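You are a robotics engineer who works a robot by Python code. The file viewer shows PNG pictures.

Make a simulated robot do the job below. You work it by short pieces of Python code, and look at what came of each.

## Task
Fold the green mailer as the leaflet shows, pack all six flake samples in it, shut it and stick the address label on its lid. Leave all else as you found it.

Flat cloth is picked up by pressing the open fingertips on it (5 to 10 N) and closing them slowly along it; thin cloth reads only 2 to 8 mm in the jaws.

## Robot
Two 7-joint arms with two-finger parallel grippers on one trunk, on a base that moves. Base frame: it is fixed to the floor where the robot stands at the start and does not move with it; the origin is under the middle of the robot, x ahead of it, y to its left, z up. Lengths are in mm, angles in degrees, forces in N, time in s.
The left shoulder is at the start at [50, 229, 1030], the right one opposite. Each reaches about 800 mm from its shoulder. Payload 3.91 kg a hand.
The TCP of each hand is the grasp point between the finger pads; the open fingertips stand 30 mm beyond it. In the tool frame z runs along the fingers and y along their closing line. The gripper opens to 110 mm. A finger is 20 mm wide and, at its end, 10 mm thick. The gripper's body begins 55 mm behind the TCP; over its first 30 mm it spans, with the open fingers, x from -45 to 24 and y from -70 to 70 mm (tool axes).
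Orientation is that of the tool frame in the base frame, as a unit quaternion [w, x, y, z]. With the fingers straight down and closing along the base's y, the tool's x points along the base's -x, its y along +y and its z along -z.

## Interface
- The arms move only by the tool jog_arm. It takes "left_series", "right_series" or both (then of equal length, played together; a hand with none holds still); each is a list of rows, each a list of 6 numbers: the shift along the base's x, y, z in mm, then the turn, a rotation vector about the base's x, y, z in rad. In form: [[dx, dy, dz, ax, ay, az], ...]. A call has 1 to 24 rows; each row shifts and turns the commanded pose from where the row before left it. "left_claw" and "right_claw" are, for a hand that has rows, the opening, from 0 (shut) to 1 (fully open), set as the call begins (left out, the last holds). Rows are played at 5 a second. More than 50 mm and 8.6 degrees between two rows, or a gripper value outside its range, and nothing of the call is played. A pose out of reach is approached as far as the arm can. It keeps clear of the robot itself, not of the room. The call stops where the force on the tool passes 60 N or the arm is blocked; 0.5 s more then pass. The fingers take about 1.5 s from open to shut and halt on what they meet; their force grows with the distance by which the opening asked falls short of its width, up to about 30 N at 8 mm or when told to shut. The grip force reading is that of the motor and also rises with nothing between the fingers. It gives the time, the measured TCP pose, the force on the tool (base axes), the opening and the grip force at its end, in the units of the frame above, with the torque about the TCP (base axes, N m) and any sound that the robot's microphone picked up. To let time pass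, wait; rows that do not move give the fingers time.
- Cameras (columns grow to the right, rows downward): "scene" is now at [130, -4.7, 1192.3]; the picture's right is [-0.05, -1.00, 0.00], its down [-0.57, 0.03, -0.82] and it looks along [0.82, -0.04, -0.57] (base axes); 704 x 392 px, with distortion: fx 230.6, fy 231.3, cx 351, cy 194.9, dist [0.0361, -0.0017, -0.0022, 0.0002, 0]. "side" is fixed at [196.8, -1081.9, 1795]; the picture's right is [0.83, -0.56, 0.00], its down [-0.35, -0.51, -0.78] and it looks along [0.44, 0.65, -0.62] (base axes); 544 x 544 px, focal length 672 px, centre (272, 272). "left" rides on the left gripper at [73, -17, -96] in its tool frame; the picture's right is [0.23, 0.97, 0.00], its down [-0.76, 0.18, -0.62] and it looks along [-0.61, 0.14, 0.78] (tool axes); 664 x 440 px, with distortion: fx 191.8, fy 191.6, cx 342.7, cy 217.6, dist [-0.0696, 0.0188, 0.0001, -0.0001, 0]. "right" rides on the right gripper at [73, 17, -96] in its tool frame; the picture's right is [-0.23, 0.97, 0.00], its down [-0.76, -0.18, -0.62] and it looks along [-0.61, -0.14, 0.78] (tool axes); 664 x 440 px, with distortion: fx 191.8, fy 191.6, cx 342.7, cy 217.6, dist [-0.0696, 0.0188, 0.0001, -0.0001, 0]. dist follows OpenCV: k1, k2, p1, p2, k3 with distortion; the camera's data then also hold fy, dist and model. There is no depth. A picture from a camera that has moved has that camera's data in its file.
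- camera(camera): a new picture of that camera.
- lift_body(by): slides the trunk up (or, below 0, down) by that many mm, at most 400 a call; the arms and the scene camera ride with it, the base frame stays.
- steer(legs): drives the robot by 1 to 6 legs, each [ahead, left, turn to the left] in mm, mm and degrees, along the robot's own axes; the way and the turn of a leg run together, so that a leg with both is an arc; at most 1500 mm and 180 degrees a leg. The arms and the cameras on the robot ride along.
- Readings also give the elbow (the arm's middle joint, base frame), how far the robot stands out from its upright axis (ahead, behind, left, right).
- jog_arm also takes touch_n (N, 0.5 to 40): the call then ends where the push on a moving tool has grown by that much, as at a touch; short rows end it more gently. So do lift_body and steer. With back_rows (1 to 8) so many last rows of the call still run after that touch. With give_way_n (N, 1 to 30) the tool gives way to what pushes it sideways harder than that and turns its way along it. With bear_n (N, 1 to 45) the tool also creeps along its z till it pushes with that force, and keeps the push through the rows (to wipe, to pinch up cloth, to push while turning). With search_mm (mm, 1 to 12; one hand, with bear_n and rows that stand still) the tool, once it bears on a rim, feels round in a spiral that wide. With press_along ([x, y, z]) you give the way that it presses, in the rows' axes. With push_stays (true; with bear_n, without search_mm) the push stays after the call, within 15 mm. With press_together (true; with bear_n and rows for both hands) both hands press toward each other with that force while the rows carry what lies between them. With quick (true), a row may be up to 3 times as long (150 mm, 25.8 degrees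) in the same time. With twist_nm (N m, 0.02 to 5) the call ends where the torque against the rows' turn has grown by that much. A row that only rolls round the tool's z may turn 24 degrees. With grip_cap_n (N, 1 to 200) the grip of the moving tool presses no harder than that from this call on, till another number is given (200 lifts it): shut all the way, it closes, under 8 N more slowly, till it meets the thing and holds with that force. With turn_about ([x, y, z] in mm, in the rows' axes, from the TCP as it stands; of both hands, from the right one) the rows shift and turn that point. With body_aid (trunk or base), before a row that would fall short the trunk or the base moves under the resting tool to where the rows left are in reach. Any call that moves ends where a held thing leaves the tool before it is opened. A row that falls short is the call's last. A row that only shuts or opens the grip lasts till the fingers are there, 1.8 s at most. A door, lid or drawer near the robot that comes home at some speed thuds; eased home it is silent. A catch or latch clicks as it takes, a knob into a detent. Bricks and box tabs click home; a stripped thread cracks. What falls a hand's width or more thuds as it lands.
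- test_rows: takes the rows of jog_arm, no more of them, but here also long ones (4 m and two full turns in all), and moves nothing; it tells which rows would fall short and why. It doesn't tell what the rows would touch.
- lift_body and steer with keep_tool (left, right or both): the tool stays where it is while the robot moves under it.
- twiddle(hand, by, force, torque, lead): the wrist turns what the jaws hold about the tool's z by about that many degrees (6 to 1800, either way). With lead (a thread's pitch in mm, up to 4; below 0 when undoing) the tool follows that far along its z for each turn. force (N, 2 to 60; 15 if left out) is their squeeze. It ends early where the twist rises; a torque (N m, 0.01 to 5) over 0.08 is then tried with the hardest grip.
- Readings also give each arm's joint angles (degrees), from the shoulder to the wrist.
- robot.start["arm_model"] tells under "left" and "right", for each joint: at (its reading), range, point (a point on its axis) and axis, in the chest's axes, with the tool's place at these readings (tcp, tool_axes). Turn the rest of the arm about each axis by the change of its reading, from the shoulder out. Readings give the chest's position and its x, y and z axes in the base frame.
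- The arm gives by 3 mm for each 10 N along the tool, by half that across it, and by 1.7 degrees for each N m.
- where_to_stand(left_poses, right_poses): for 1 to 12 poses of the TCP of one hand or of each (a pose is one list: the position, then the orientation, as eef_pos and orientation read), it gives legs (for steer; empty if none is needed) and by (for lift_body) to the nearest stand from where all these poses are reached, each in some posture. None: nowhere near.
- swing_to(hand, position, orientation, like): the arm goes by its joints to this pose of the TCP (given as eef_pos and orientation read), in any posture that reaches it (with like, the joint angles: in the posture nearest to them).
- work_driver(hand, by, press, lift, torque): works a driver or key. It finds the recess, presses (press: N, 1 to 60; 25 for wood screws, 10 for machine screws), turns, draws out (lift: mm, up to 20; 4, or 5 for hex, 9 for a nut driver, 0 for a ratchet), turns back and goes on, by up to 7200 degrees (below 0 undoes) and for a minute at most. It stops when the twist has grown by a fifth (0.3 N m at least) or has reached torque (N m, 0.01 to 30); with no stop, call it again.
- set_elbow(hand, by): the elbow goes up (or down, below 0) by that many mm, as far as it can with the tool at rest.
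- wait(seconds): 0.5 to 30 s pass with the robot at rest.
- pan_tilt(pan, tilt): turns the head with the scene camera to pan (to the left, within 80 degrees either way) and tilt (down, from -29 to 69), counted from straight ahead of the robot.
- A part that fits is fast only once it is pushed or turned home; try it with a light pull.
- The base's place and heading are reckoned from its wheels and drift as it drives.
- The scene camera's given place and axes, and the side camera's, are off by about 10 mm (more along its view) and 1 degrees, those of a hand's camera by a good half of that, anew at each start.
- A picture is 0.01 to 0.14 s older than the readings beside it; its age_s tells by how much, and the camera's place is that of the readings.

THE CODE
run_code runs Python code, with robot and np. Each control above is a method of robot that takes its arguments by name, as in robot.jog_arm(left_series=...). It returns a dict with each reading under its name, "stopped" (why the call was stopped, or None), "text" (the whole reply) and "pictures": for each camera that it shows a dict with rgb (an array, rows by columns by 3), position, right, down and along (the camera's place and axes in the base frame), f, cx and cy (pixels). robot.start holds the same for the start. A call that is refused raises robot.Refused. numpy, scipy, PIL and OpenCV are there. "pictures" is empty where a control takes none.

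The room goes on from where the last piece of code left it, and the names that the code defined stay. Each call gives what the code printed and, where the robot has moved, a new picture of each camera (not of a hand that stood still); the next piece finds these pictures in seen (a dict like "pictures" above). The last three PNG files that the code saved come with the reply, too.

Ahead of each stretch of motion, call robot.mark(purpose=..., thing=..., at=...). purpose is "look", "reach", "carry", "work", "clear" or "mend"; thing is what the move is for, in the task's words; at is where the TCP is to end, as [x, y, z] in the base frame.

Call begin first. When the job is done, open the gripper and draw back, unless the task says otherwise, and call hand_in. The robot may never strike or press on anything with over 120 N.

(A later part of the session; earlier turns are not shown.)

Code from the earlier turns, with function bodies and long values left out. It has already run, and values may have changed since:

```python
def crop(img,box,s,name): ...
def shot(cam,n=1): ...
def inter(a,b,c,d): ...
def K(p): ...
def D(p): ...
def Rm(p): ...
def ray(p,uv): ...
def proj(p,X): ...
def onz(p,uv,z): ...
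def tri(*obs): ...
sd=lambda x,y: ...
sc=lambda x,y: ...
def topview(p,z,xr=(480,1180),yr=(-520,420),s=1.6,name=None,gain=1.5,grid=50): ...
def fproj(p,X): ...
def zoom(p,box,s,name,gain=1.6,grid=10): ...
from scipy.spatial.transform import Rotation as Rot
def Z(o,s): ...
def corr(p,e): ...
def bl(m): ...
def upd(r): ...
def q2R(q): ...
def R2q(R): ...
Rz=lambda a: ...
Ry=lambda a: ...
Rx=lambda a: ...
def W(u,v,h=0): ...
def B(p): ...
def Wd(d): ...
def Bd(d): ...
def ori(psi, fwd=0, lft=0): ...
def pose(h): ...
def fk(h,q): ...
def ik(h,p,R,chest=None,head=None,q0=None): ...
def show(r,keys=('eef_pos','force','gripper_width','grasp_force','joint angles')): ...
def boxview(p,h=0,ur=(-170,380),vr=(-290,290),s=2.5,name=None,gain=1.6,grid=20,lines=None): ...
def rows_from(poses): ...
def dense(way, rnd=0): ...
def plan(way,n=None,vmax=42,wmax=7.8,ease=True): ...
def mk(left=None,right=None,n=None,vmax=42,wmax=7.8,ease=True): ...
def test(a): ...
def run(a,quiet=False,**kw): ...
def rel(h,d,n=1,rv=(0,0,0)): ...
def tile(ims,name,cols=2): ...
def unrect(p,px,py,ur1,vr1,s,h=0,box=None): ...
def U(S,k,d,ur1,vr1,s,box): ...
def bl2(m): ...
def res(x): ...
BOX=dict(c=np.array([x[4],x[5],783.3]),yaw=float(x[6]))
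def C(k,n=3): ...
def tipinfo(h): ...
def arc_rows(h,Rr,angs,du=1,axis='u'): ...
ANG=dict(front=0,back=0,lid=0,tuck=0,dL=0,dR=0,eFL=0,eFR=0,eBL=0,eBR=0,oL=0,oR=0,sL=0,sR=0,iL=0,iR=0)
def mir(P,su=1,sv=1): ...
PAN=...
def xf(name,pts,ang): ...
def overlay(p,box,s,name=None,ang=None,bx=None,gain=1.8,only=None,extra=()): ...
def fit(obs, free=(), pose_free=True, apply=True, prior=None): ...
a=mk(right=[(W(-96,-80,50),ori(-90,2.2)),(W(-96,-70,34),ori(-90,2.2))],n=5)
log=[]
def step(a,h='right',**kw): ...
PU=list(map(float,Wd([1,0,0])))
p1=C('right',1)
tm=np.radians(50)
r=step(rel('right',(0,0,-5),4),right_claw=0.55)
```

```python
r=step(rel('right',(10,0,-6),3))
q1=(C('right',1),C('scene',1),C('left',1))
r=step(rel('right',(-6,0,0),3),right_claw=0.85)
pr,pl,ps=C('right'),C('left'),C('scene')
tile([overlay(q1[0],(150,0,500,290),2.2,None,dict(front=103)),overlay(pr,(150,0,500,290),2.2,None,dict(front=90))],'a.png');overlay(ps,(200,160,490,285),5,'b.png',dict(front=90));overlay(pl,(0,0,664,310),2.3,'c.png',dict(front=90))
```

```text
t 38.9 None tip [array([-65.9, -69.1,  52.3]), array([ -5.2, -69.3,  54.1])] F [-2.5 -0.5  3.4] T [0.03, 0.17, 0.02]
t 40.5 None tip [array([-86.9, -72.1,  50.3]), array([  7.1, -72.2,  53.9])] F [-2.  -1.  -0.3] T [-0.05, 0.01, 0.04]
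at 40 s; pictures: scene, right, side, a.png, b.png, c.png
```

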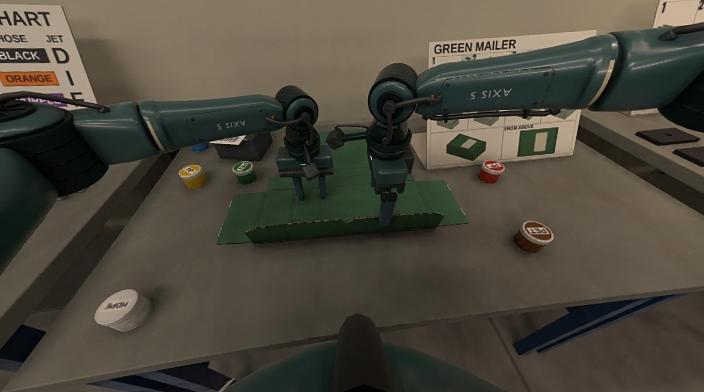

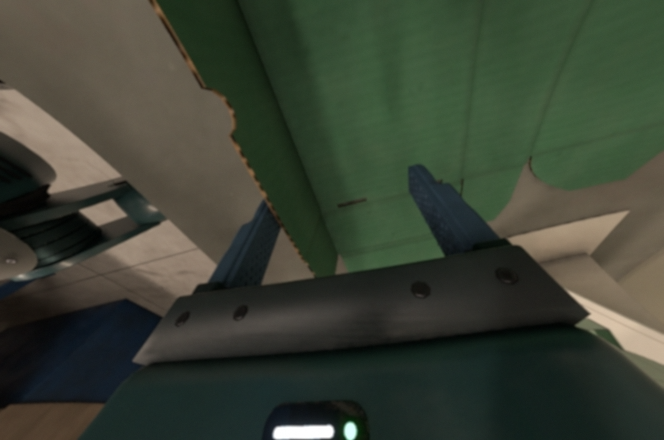

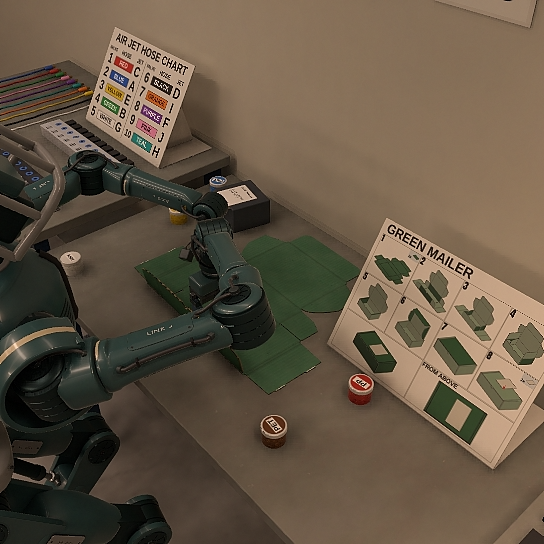

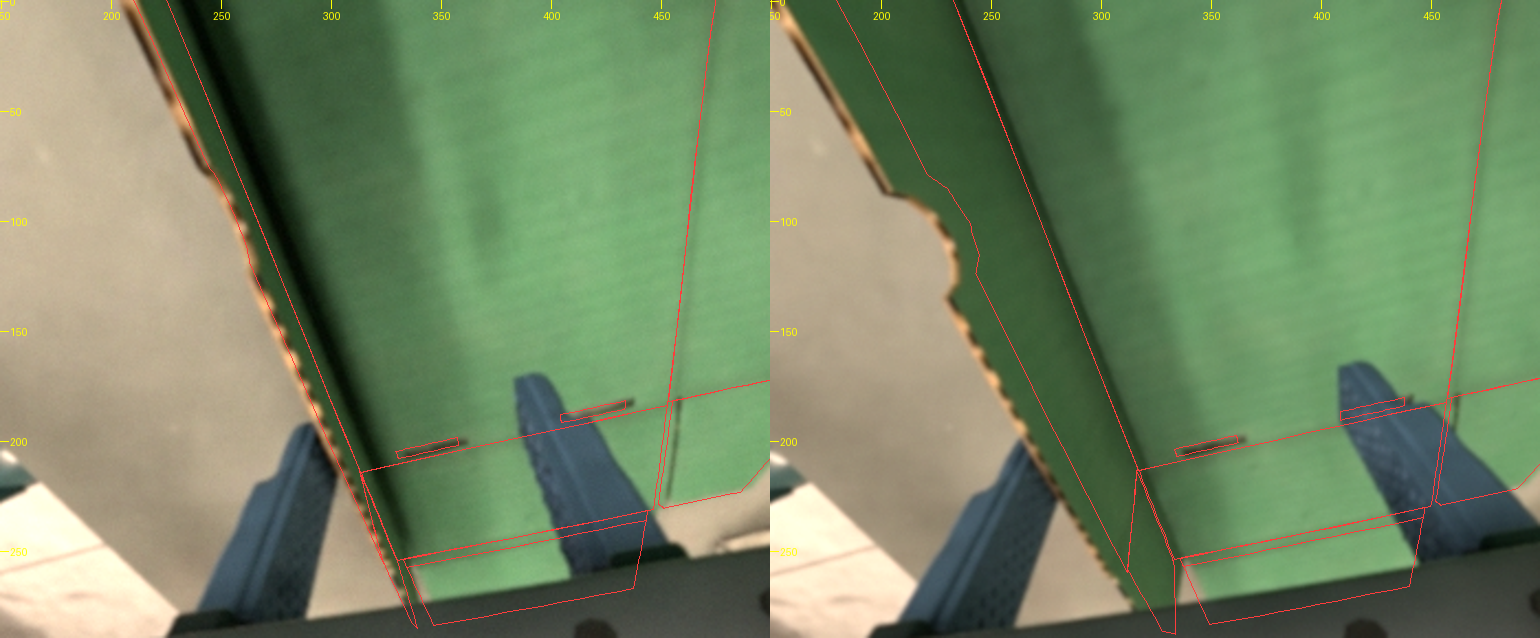

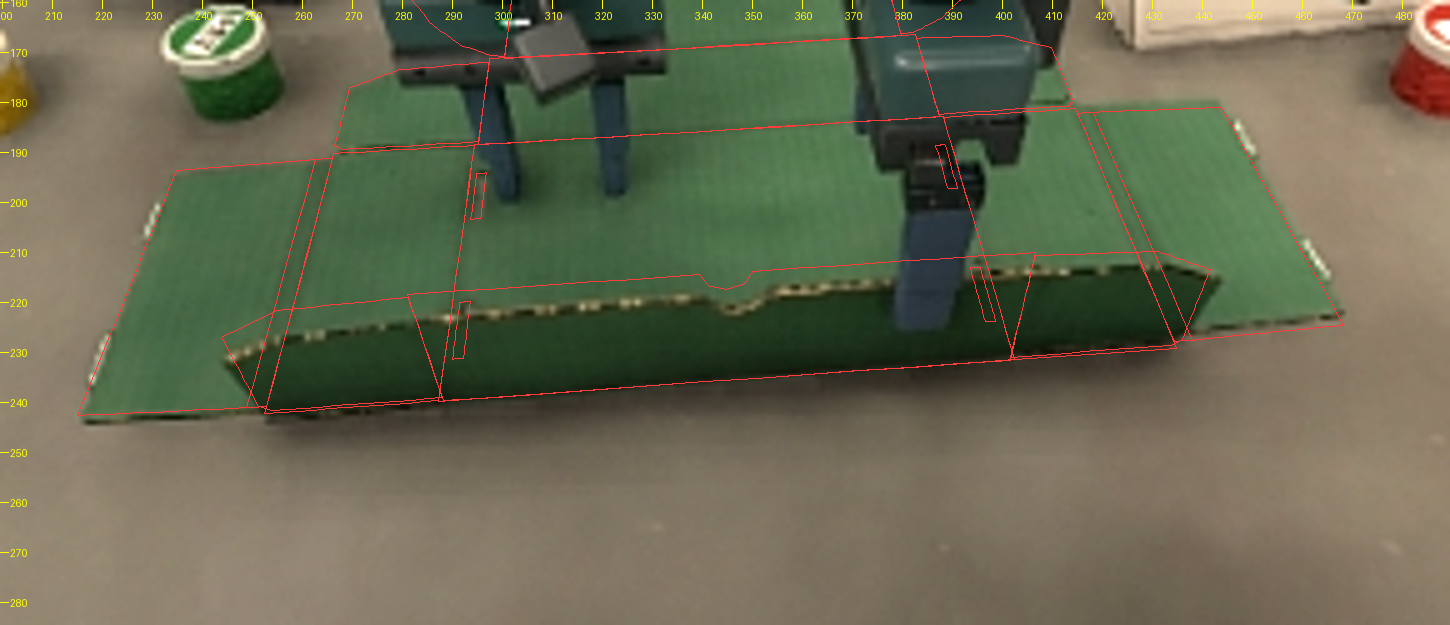

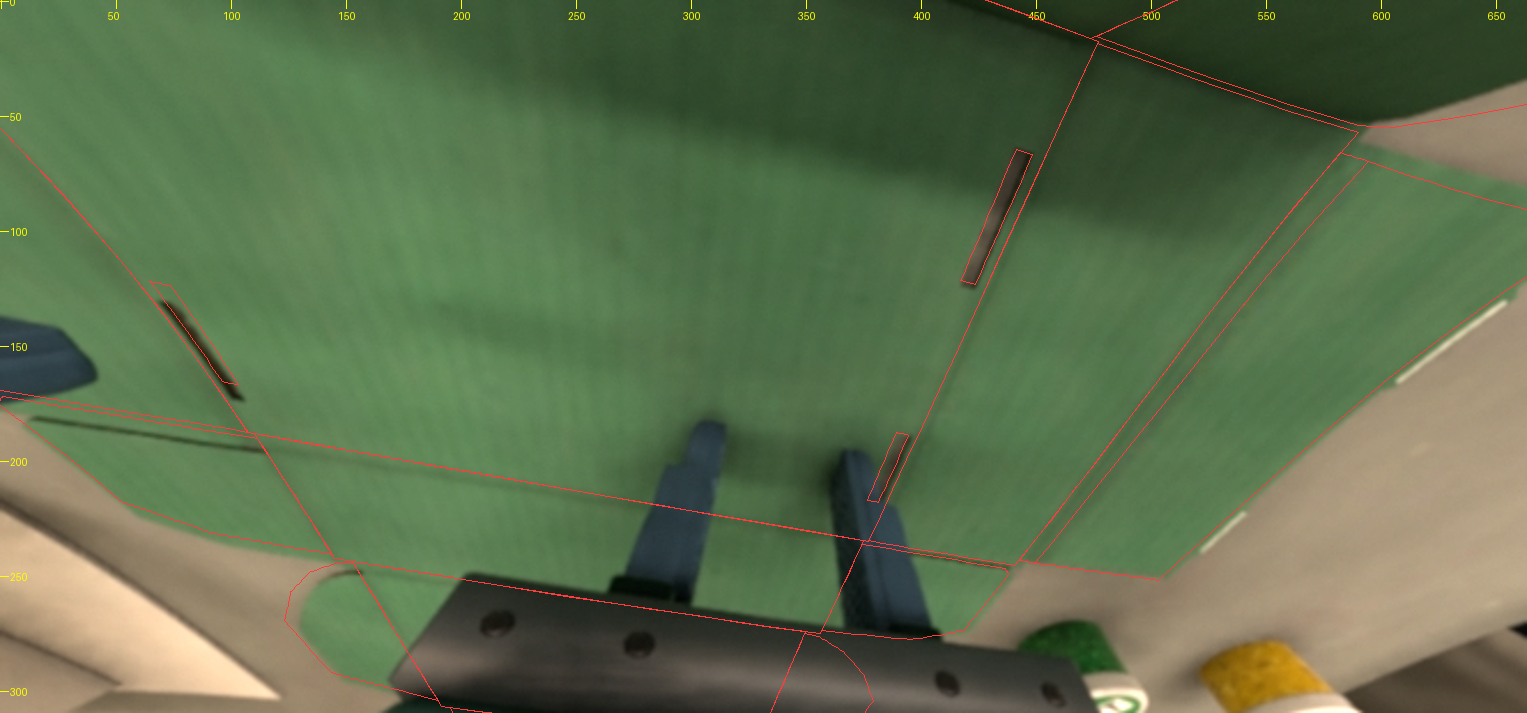

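```python
def force(n=12):
    rs=[robot.camera(camera='side') for _ in range(n)];upd(rs[-1])
    return {h:(Bd(np.mean([r[h+'_force'] for r in rs],0)),np.round(Bd(np.mean([r[h+'_torque'] for r in rs],0)),2).tolist()) for h in('left','right')},rs[-1]['t']
print(force())
r=step(rel('right',(-10,0,-2),3),right_claw=1.0)
print(force())
pr,ps=C('right'),C('scene')
overlay(pr,(100,0,500,290),3.5,'a.png',dict(front=70));overlay(ps,(200,160,490,285),5,'b.png',dict(front=70))
```

```text
Traceback (most recent call last):
  File "code28", line 5, in <module>
    print(force())
          ~~~~~^^
  File "code28", line 4, in force
    return {h:(Bd(np.mean([r[h+'_force'] for r in rs],0)),np.round(Bd(np.mean([r[h+'_torque'] for r in rs],0)),2).tolist()) for h in('left','right')},rs[-1]['t']
                           ~^^^^^^^^^^^^
KeyError: 'left_force'
at 40 s; pictures: none, as the robot has not moved
```

```python
a=rel('right',(-10,0,-2),3)
r=step(a,right_claw=1.0)
pr,ps=C('right'),C('scene')
overlay(pr,(100,0,500,290),3.5,'a.png',dict(front=70));overlay(ps,(200,160,490,285),5,'b.png',dict(front=70))
```

```text
t 41.3 None tip [array([-102.9,  -69.7,   48.2]), array([  6.9, -69.7,  52. ])] F [ 0.7 -0.8  0.2] T [0.04, -0.0, 0.0]
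at 41 s; pictures: scene, right, side, a.png, b.png
```

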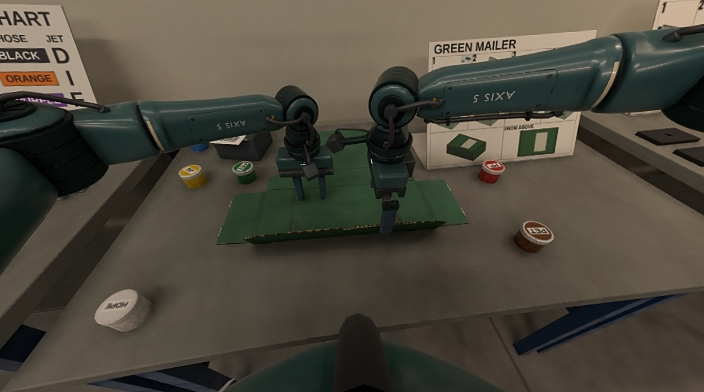

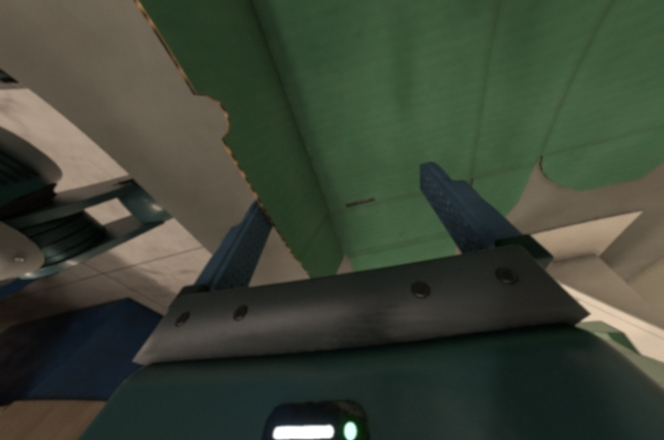

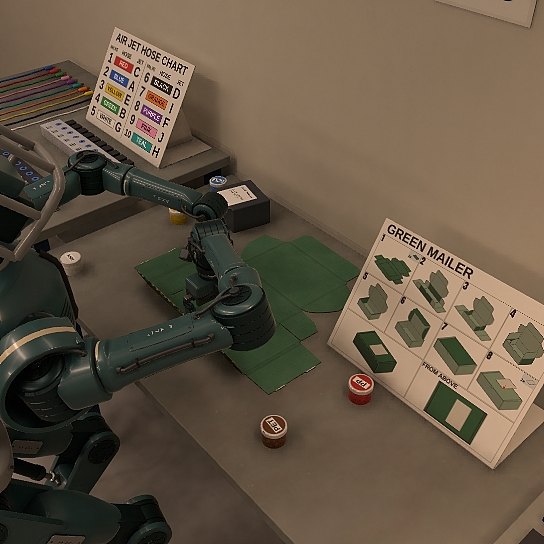

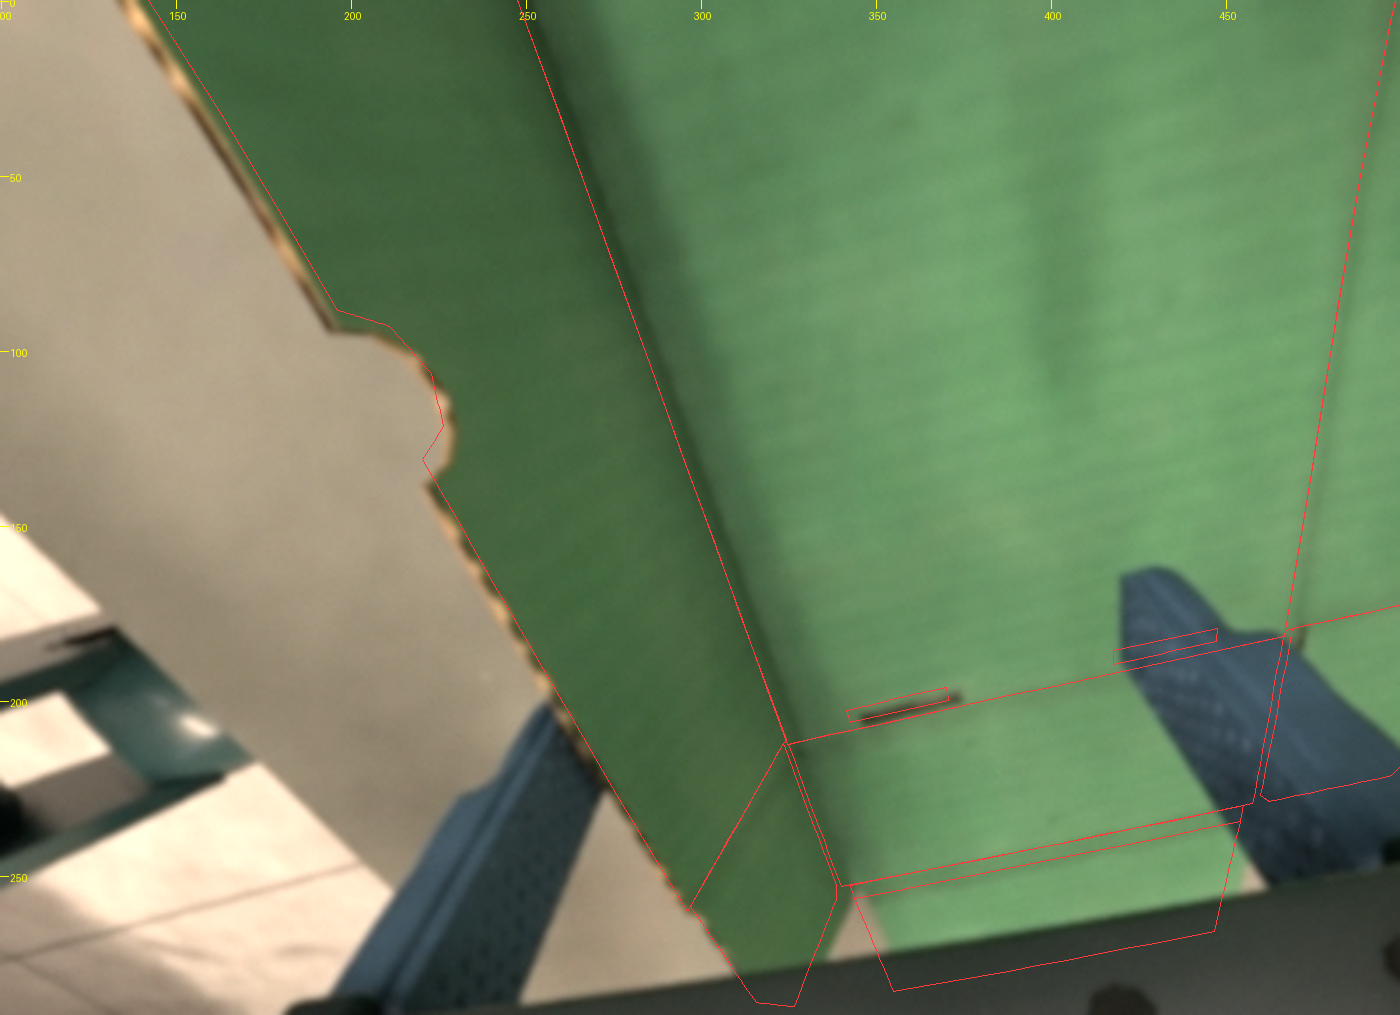

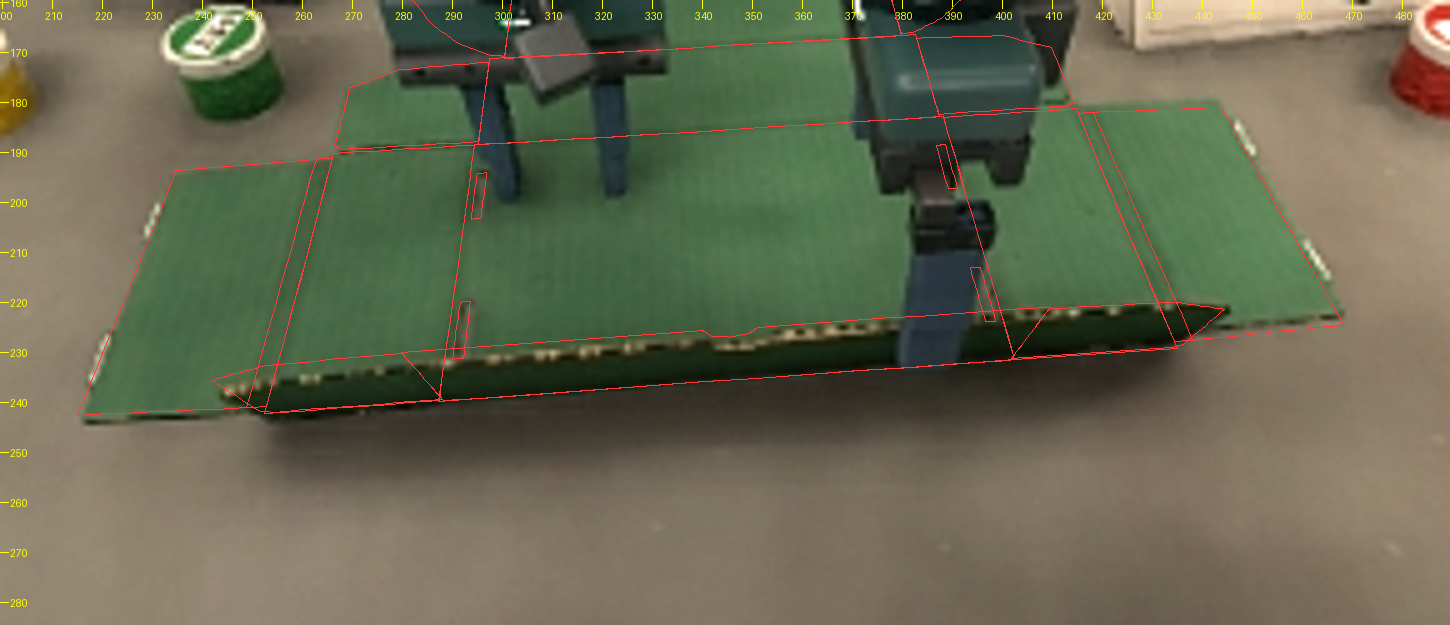

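```python
r=step(rel('right',(22.5,0,-3),6),right_claw=0.36)
q1=(C('right',1),C('scene',1))
r=step(rel('right',(-22,0,3),5),right_claw=0.7)
pr,ps=C('right'),C('scene')
tile([overlay(q1[0],(150,0,500,290),2.2,None,dict(front=126)),overlay(pr,(150,0,500,290),2.2,None,dict(front=90))],'a.png');overlay(ps,(200,160,490,285),5,'b.png',dict(front=90))
```

```text
t 42.9 None tip [array([-48. , -70.7,  47.2]), array([ -7.4, -70.5,  48.5])] F [-5.   0.1 -0.5] T [0.0, 0.14, 0.08]
t 44.2 None tip [array([-85.3, -70.5,  48.2]), array([ -8.8, -70.9,  50.8])] F [ 0.1 -1.1  0.9] T [-0.01, 0.04, 0.0]
at 44 s; pictures: scene, right, side, a.png, b.png
```

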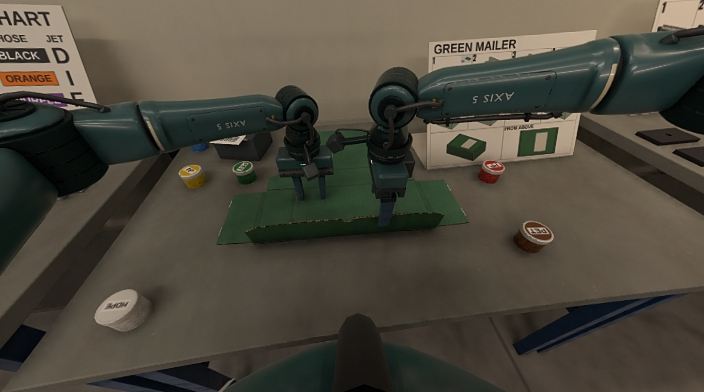

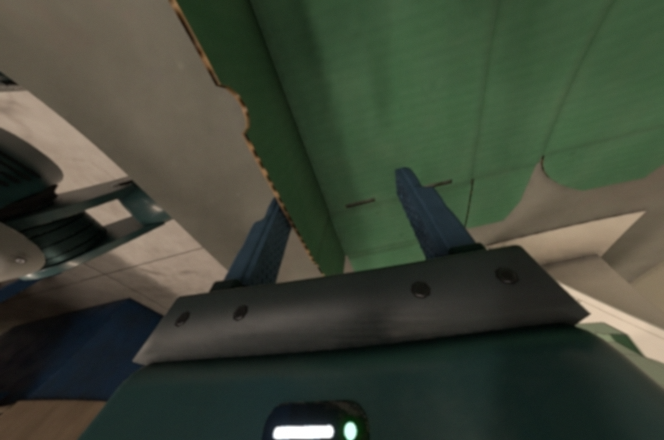

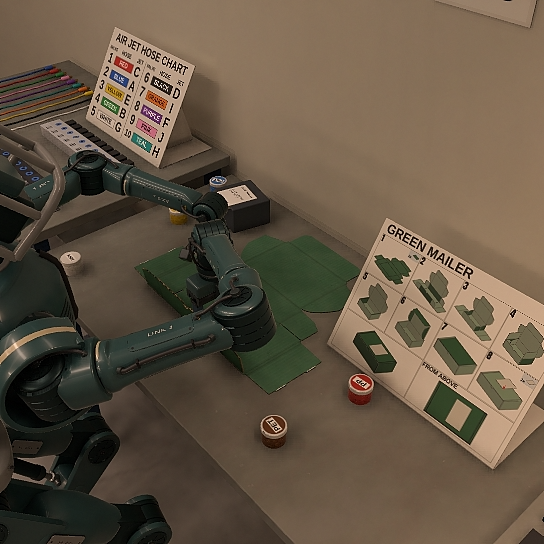

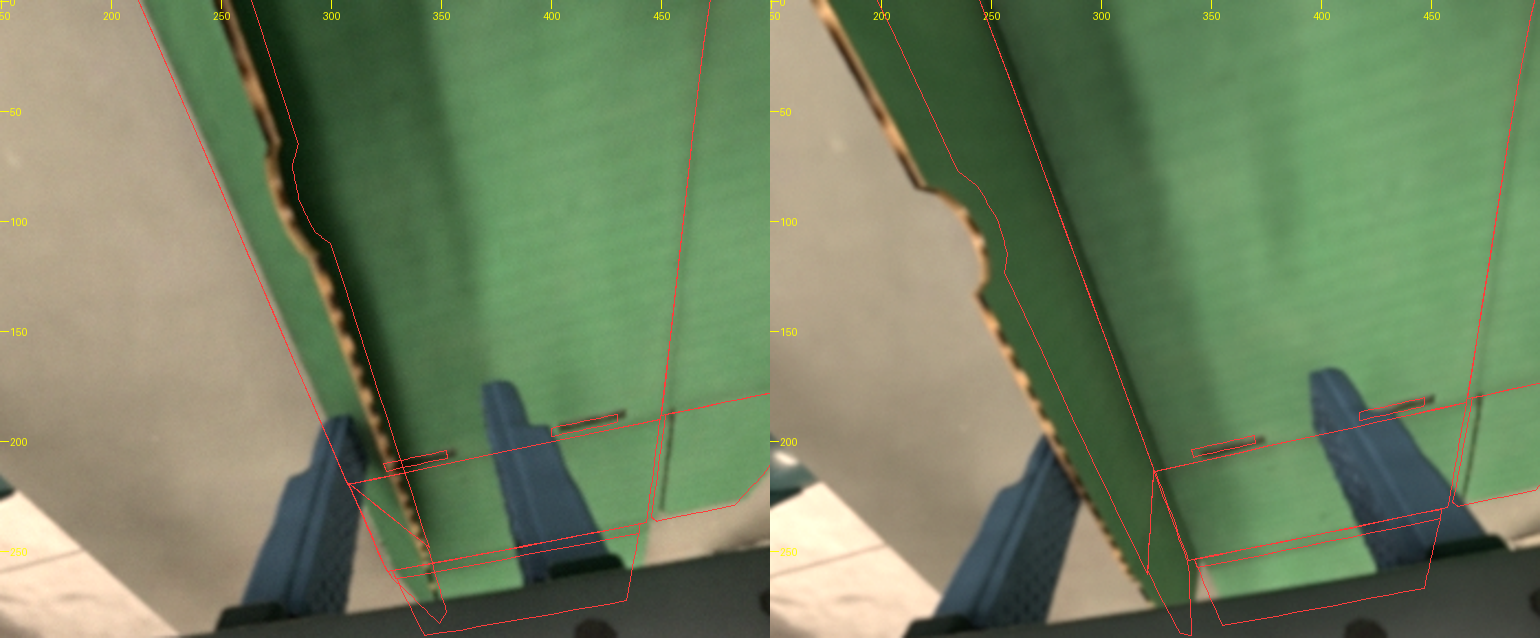

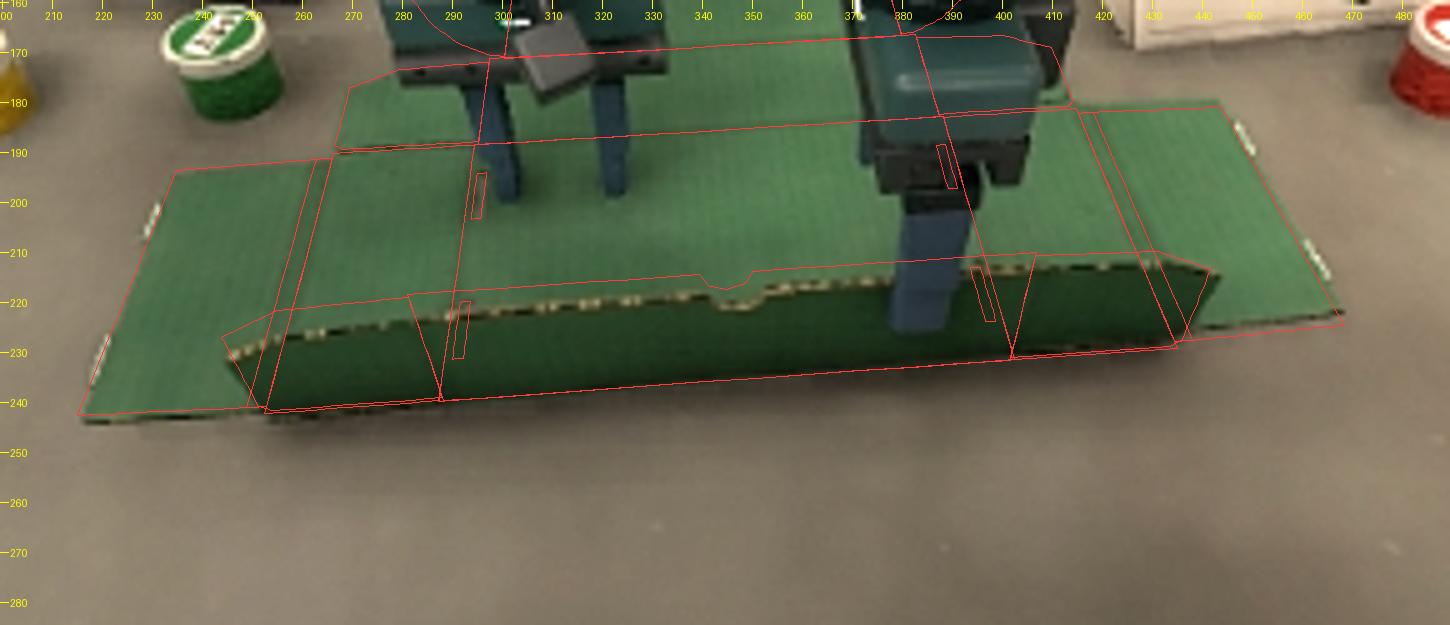

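```python
r=step(rel('right',(28.5,0,-6),6),right_claw=0.36)
q1=(C('right',1),C('scene',1))
r=step(rel('right',(-30,0,10),5),right_claw=0.9)
pr,ps,pl=C('right'),C('scene'),C('left')
tile([overlay(q1[0],(150,0,500,290),2.2,None,dict(front=130)),overlay(pr,(150,0,500,290),2.2,None,dict(front=90))],'a.png');overlay(ps,(200,160,490,285),5,'b.png',dict(front=90))
```

```text
t 45.8 None tip [array([-41.7, -71.1,  43.2]), array([ -1. , -71.2,  44.3])] F [-4.3 -0.5 -0.7] T [-0.03, 0.16, 0.03]
t 47.3 None tip [array([-97.5, -70.9,  52. ]), array([  1. , -71. ,  55.5])] F [-0.1 -0.6 -0.7] T [0.03, 0.04, 0.0]
at 47 s; pictures: scene, right, side, a.png, b.png
```

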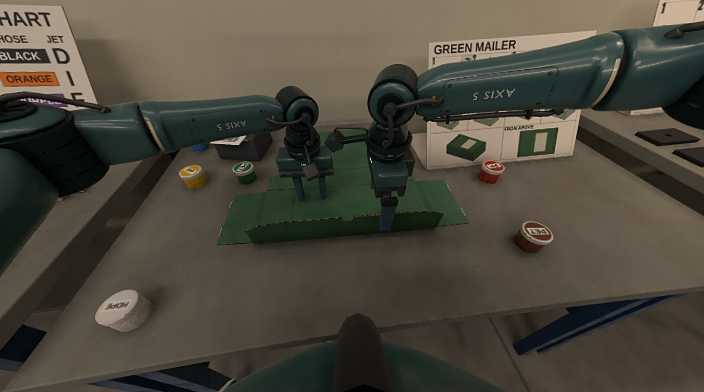

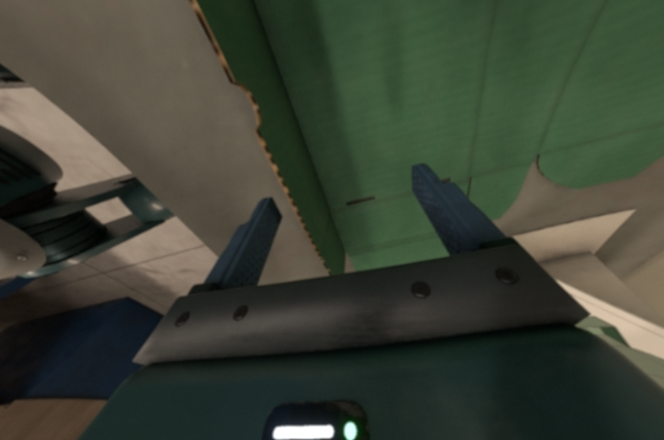

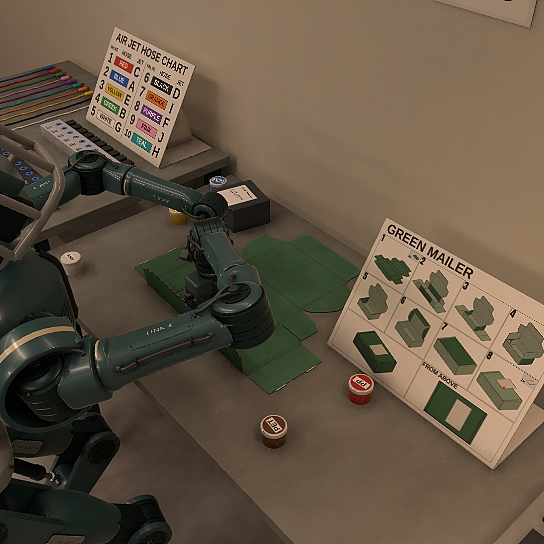

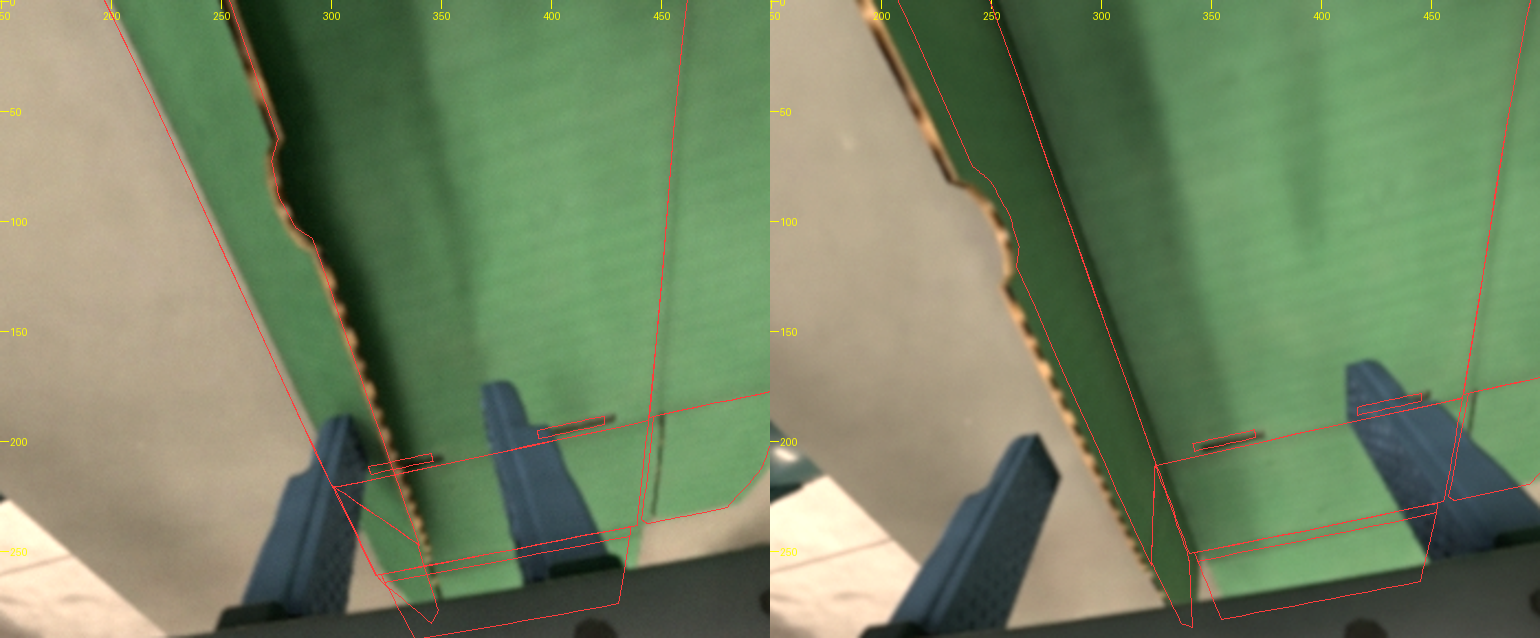

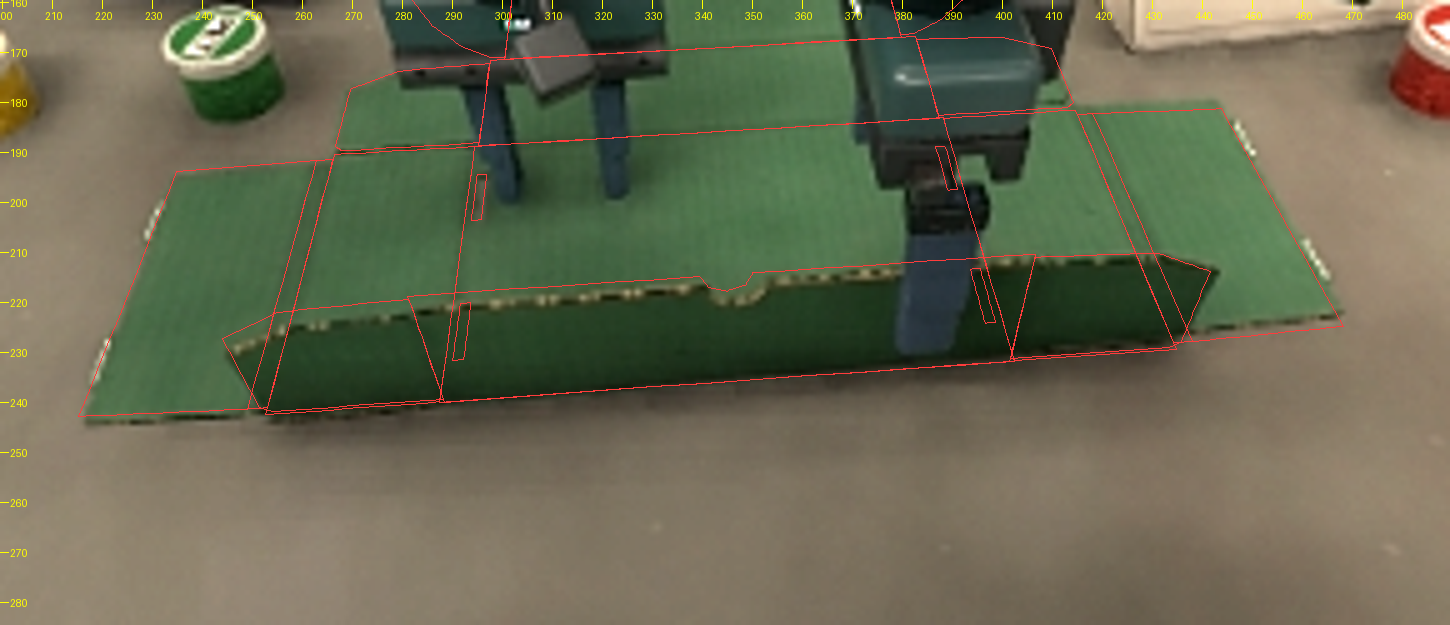

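```python
ANG['front']=86
def xf(name,pts,ang):
    X=np.array([[*p,0.][:3] for p in np.atleast_2d(pts)],float)
    while PAN[name][0]:
        par,o,ax,_=PAN[name];o=np.array([*o,-1.2]);X=Rot.from_rotvec(np.array([*ax,0.])*np.radians(ang[name])).apply(X-o)+o;name=par
    return X
robot.mark(purpose='clear',thing='front wall of the mailer',at=W(40,-125,135).tolist())
a=mk(right=[(W(-48,-75,120),None),(W(40,-125,135),ori(-108,-2.2))],n=7);test(a)
r=run(a,right_claw=1.0,quiet=True)
robot.mark(purpose='carry',thing='green mailer (slide it into reach)',at=W(-58,75,30).tolist())
a=rel('left',(0,0,0),2);a['left_series']+=rel('left',(-5,0,0),1)['left_series']+rel('left',(-90,0,0),8)['left_series']+rel('left',(-5,0,0),2)['left_series']
r=run(a,bear_n=12)
pr,ps,pl=C('right'),C('scene'),C('left')
BOX['c']=W(-100,0,0)
overlay(pr,(0,0,664,290),2.3,'a.png');overlay(ps,(170,130,520,335),4.3,'b.png');overlay(pl,(0,0,664,310),2.3,'c.png')
```

```text
7 rows: every row is in reach
t 52.1 stopped None
  left B [-54.9  75.3  29.6] F [ 4.9  2.2 12.7] w 39.6 g 0.1 q [91, 31, -97, 107, -91, 84, -101]
  right B [  39.2 -124.2  135.8] F [ 1.1  0.3 -0.1] w 109.7 g 0.0 q [107, 22, -103, 76, -71, 89, -24]
  | left joints allow a turn about the tool's z of: [70.0, -270.0]
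at 52 s; pictures: scene, right, left, side, a.png, b.png, c.png
```

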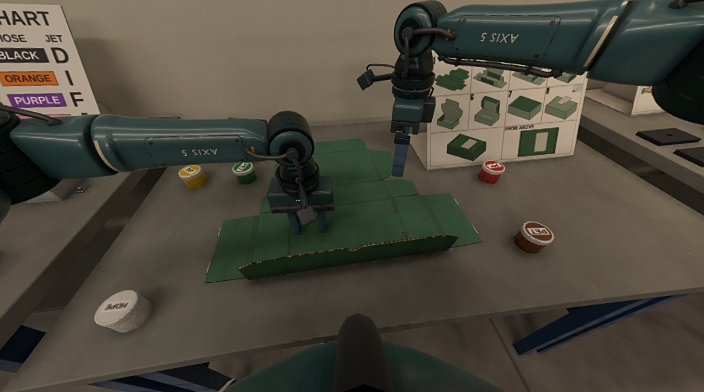

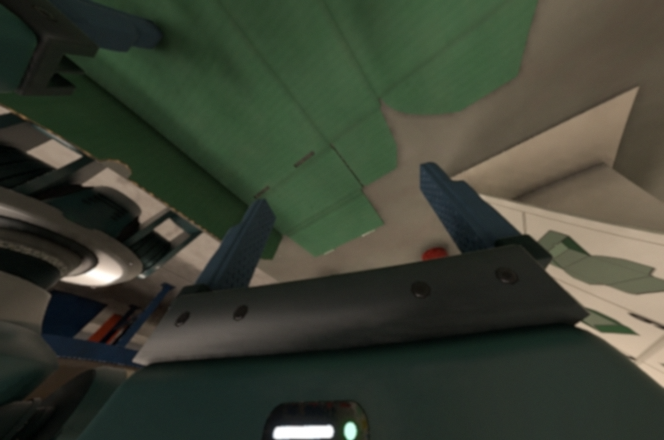

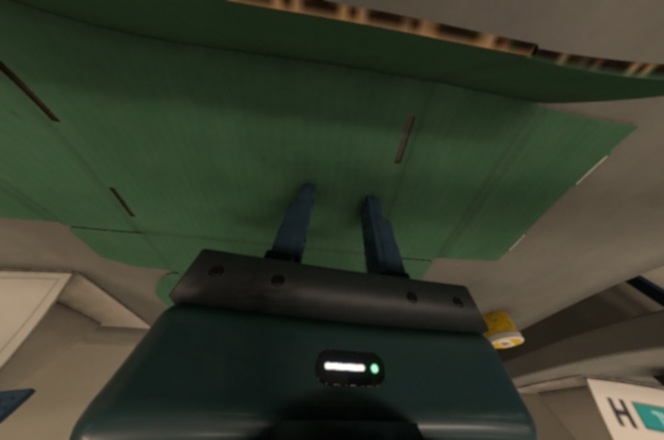

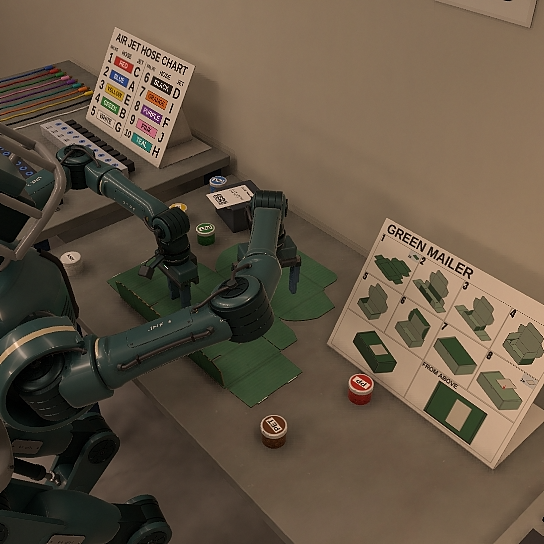

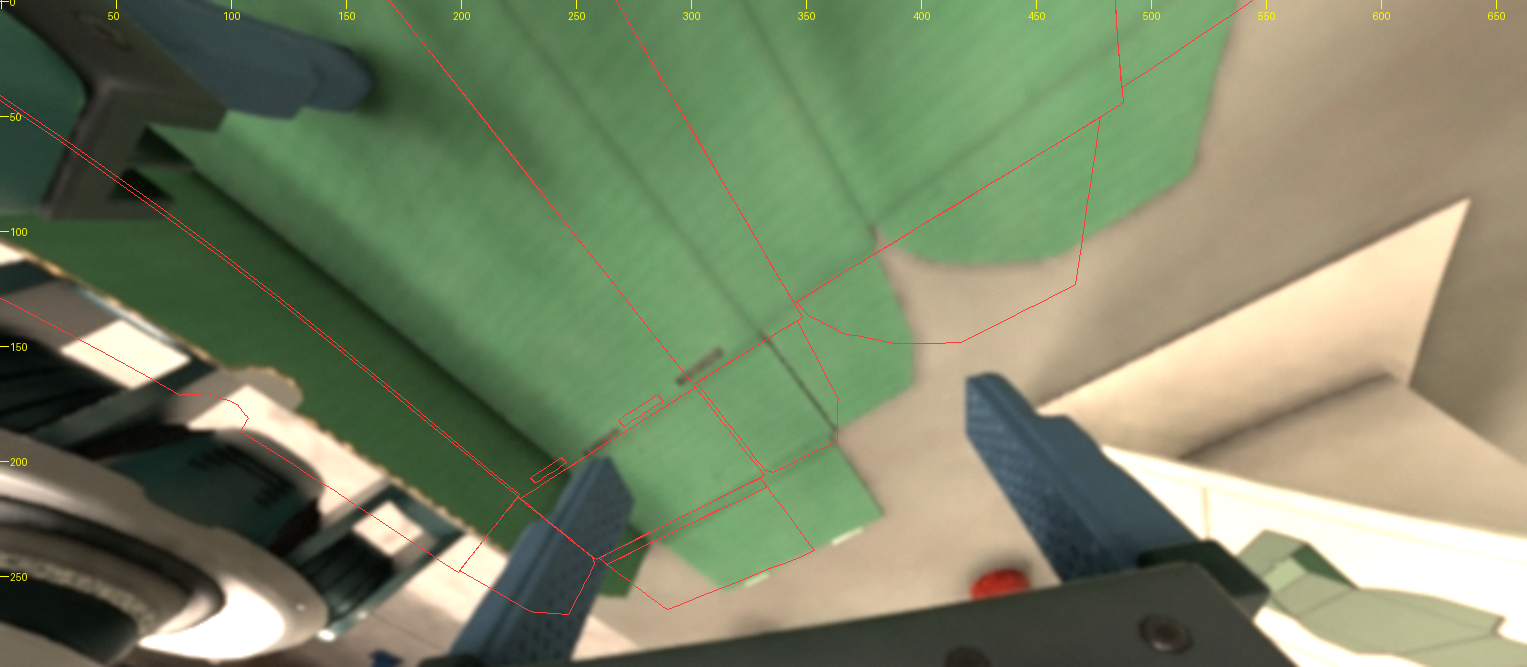

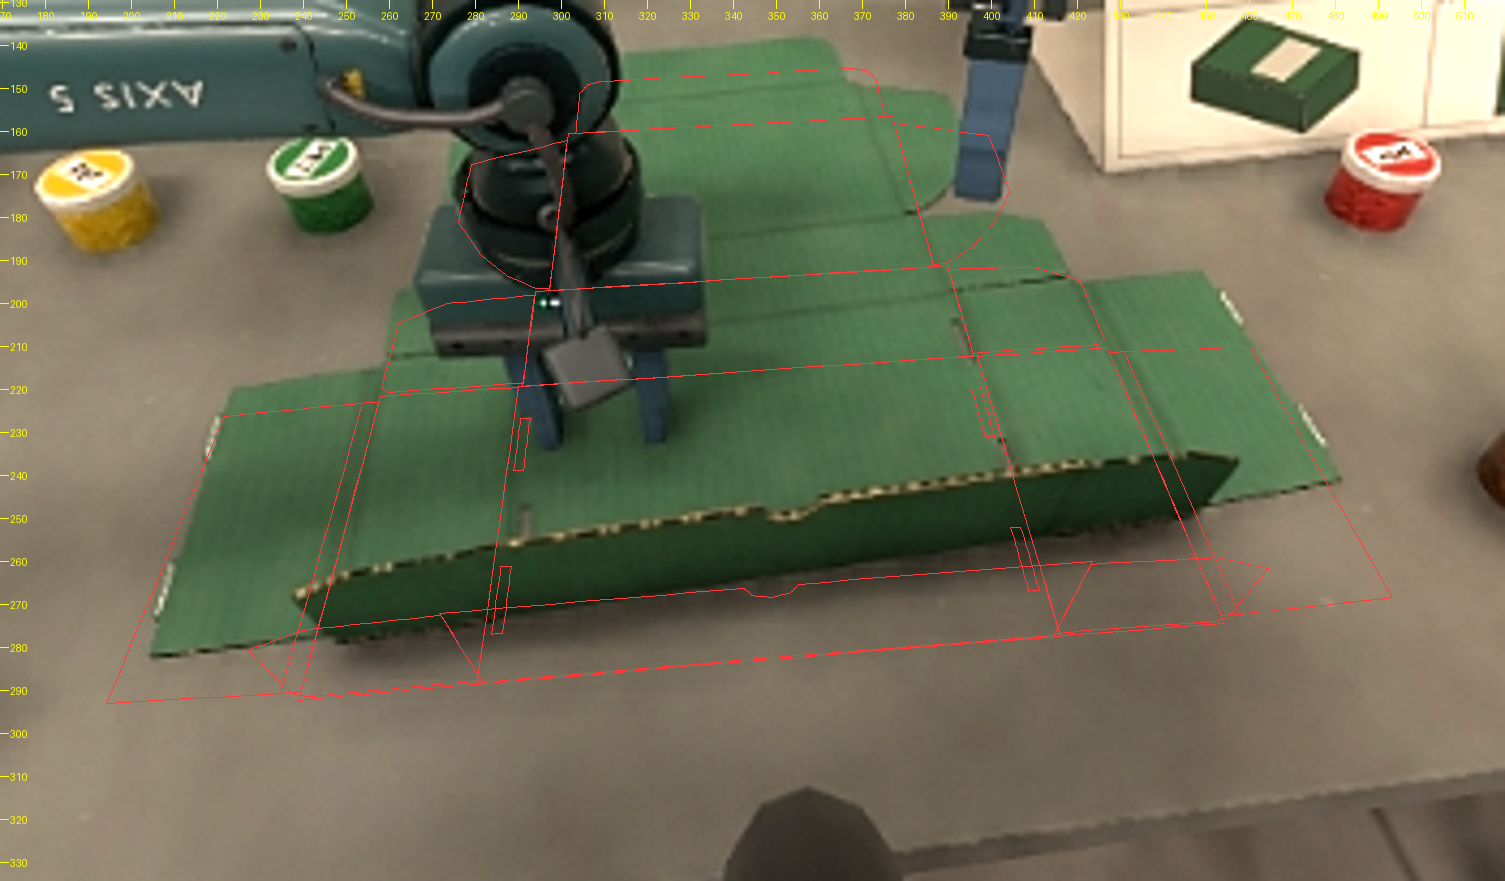

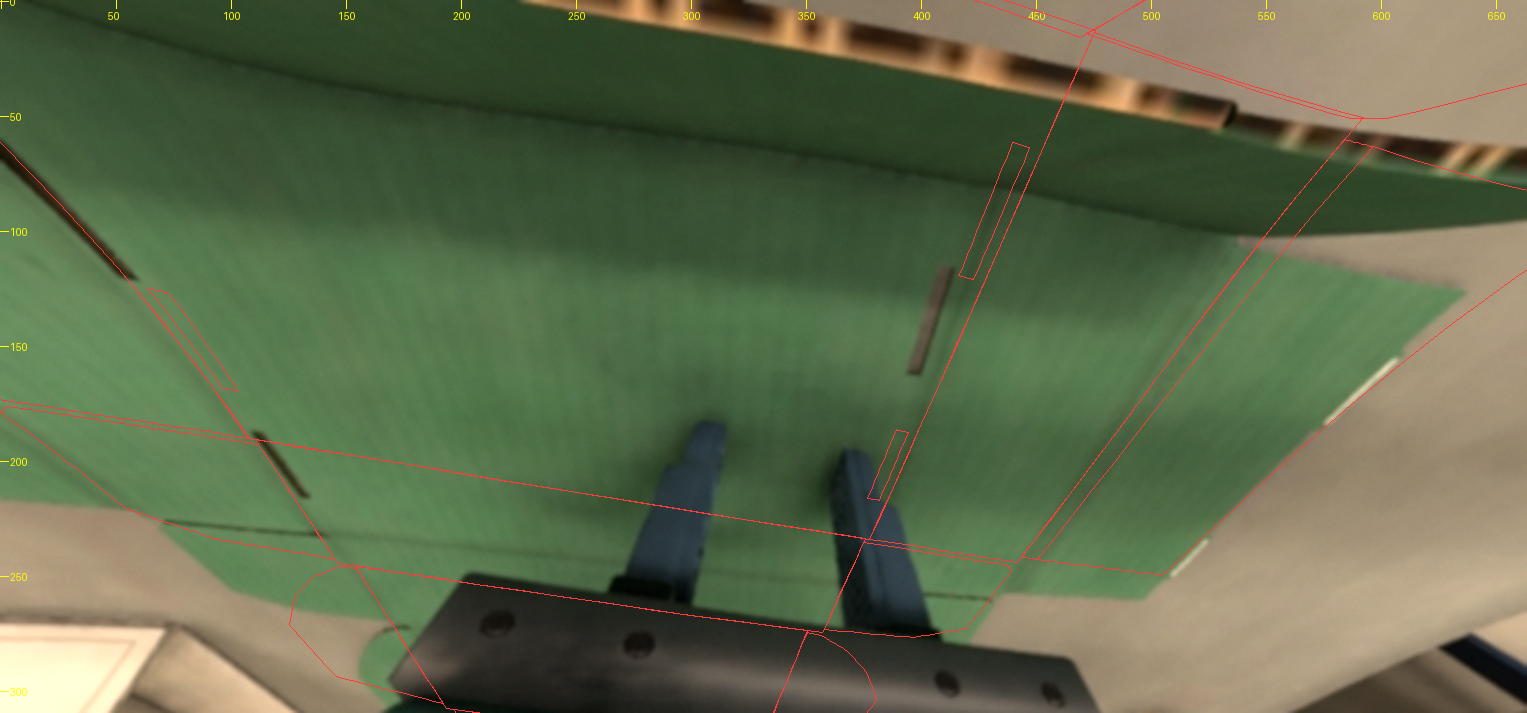

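```python
a=Z((0,0),2.3);c=Z((170,130),4.3)
fit([(pr,'base',(25.3,-114.5),a(679,383)),(pr,'base',(56.3,-114.5),a(722,352)),(pr,'iR',(71,-264),a(884,515)),(pr,'dR',(267,-170),a(1192,176)),(pr,'eBR',(128,-190),a(913,383)),
(pl,'base',(-56.3,114.5),a(946,267)),(pl,'base',(-25.3,114.5),a(914,375)),(pl,'base',(25.3,-114.5),a(256,431)),(pl,'base',(56.3,-114.5),a(307,497)),(pl,'base',(-25.3,-114.5),a(134,279)),(pl,'iL',(-71,264),a(1466,291)),(pl,'iL',(71,264),a(1146,598)),
(ps,'iL',(-71,264),c(151,655)),(ps,'iR',(-71,-264),c(1341,479)),(ps,'iL',(71,264),c(233,388)),(ps,'iR',(71,-264),c(1203,271)),(ps,'front',(-145.2,10),c(765,508)),(ps,'front',(-145.2,-10),c(820,499)),(ps,'eFL',(-128,190),c(295,594)),(ps,'eFR',(-128,-190),c(1238,459))],['front']);print(BOX,B(pose('left')[0]))
for h,sg in(('right',-1),('left',1)):
    p=W(228,121*sg,29);R=ori(108*sg,-2.2);print(h,p,ik(h,p,R))
test(mk(right=[(W(228,-121,29),ori(-108,-2.2))]));
```

```text
shift [38.3 -1.8] dyaw 4.53 {'front': 82.2} res [ 1.3  0.   1.2 -0.7  1.5  0.3  0.6  0.2  1.3  1.6  0.4 -0.4  0.1 -1.5
  1.8 -0.   0.6 -0.3 -0.7 -1.7 -0.9 -0.3 -1.6  0.4 -1.1  0.7 -0.5 -0.2
 -1.   0.5 -0.9 -0.2 -0.8 -0.1 -1.8  0.3 -1.3  0.6 -1.  -0.1]
{'c': array([675.7, -80.9, 783.3]), 'yaw': np.float64(8.686505449127694)} [12.8 76.3 29.6]
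right [ 919.4 -166.1  812.3] (array([  88.4,  -10.4, -105.8,    7.5,  -74.7,   84.8,  -62.7]), np.float64(19.57895842335599), array([ 609.4, -246. , 1016.2]))
left [882.8  73.1 812.3] (array([ 88.8,  13.1, -94.7,  39.5, -85.6,  87.8, -37.3]), np.float64(0.004789914651416477), array([ 612.3,  187.7, 1022.2]))
6 rows: right hand would fall short: row 5, 6 (row 5: the arm is stretched; short by 24.0 mm and 1.0 degrees; no clear posture reaches the last pose from here; it does with the base 100.0 mm ahead and 0.0 to the left; it does with the tool turned by [18.0, -24.0, -1.0] degrees about the base axes; with body_aid the robot looks for a place from which the rows are in reach)
at 52 s; pictures: scene, side
```

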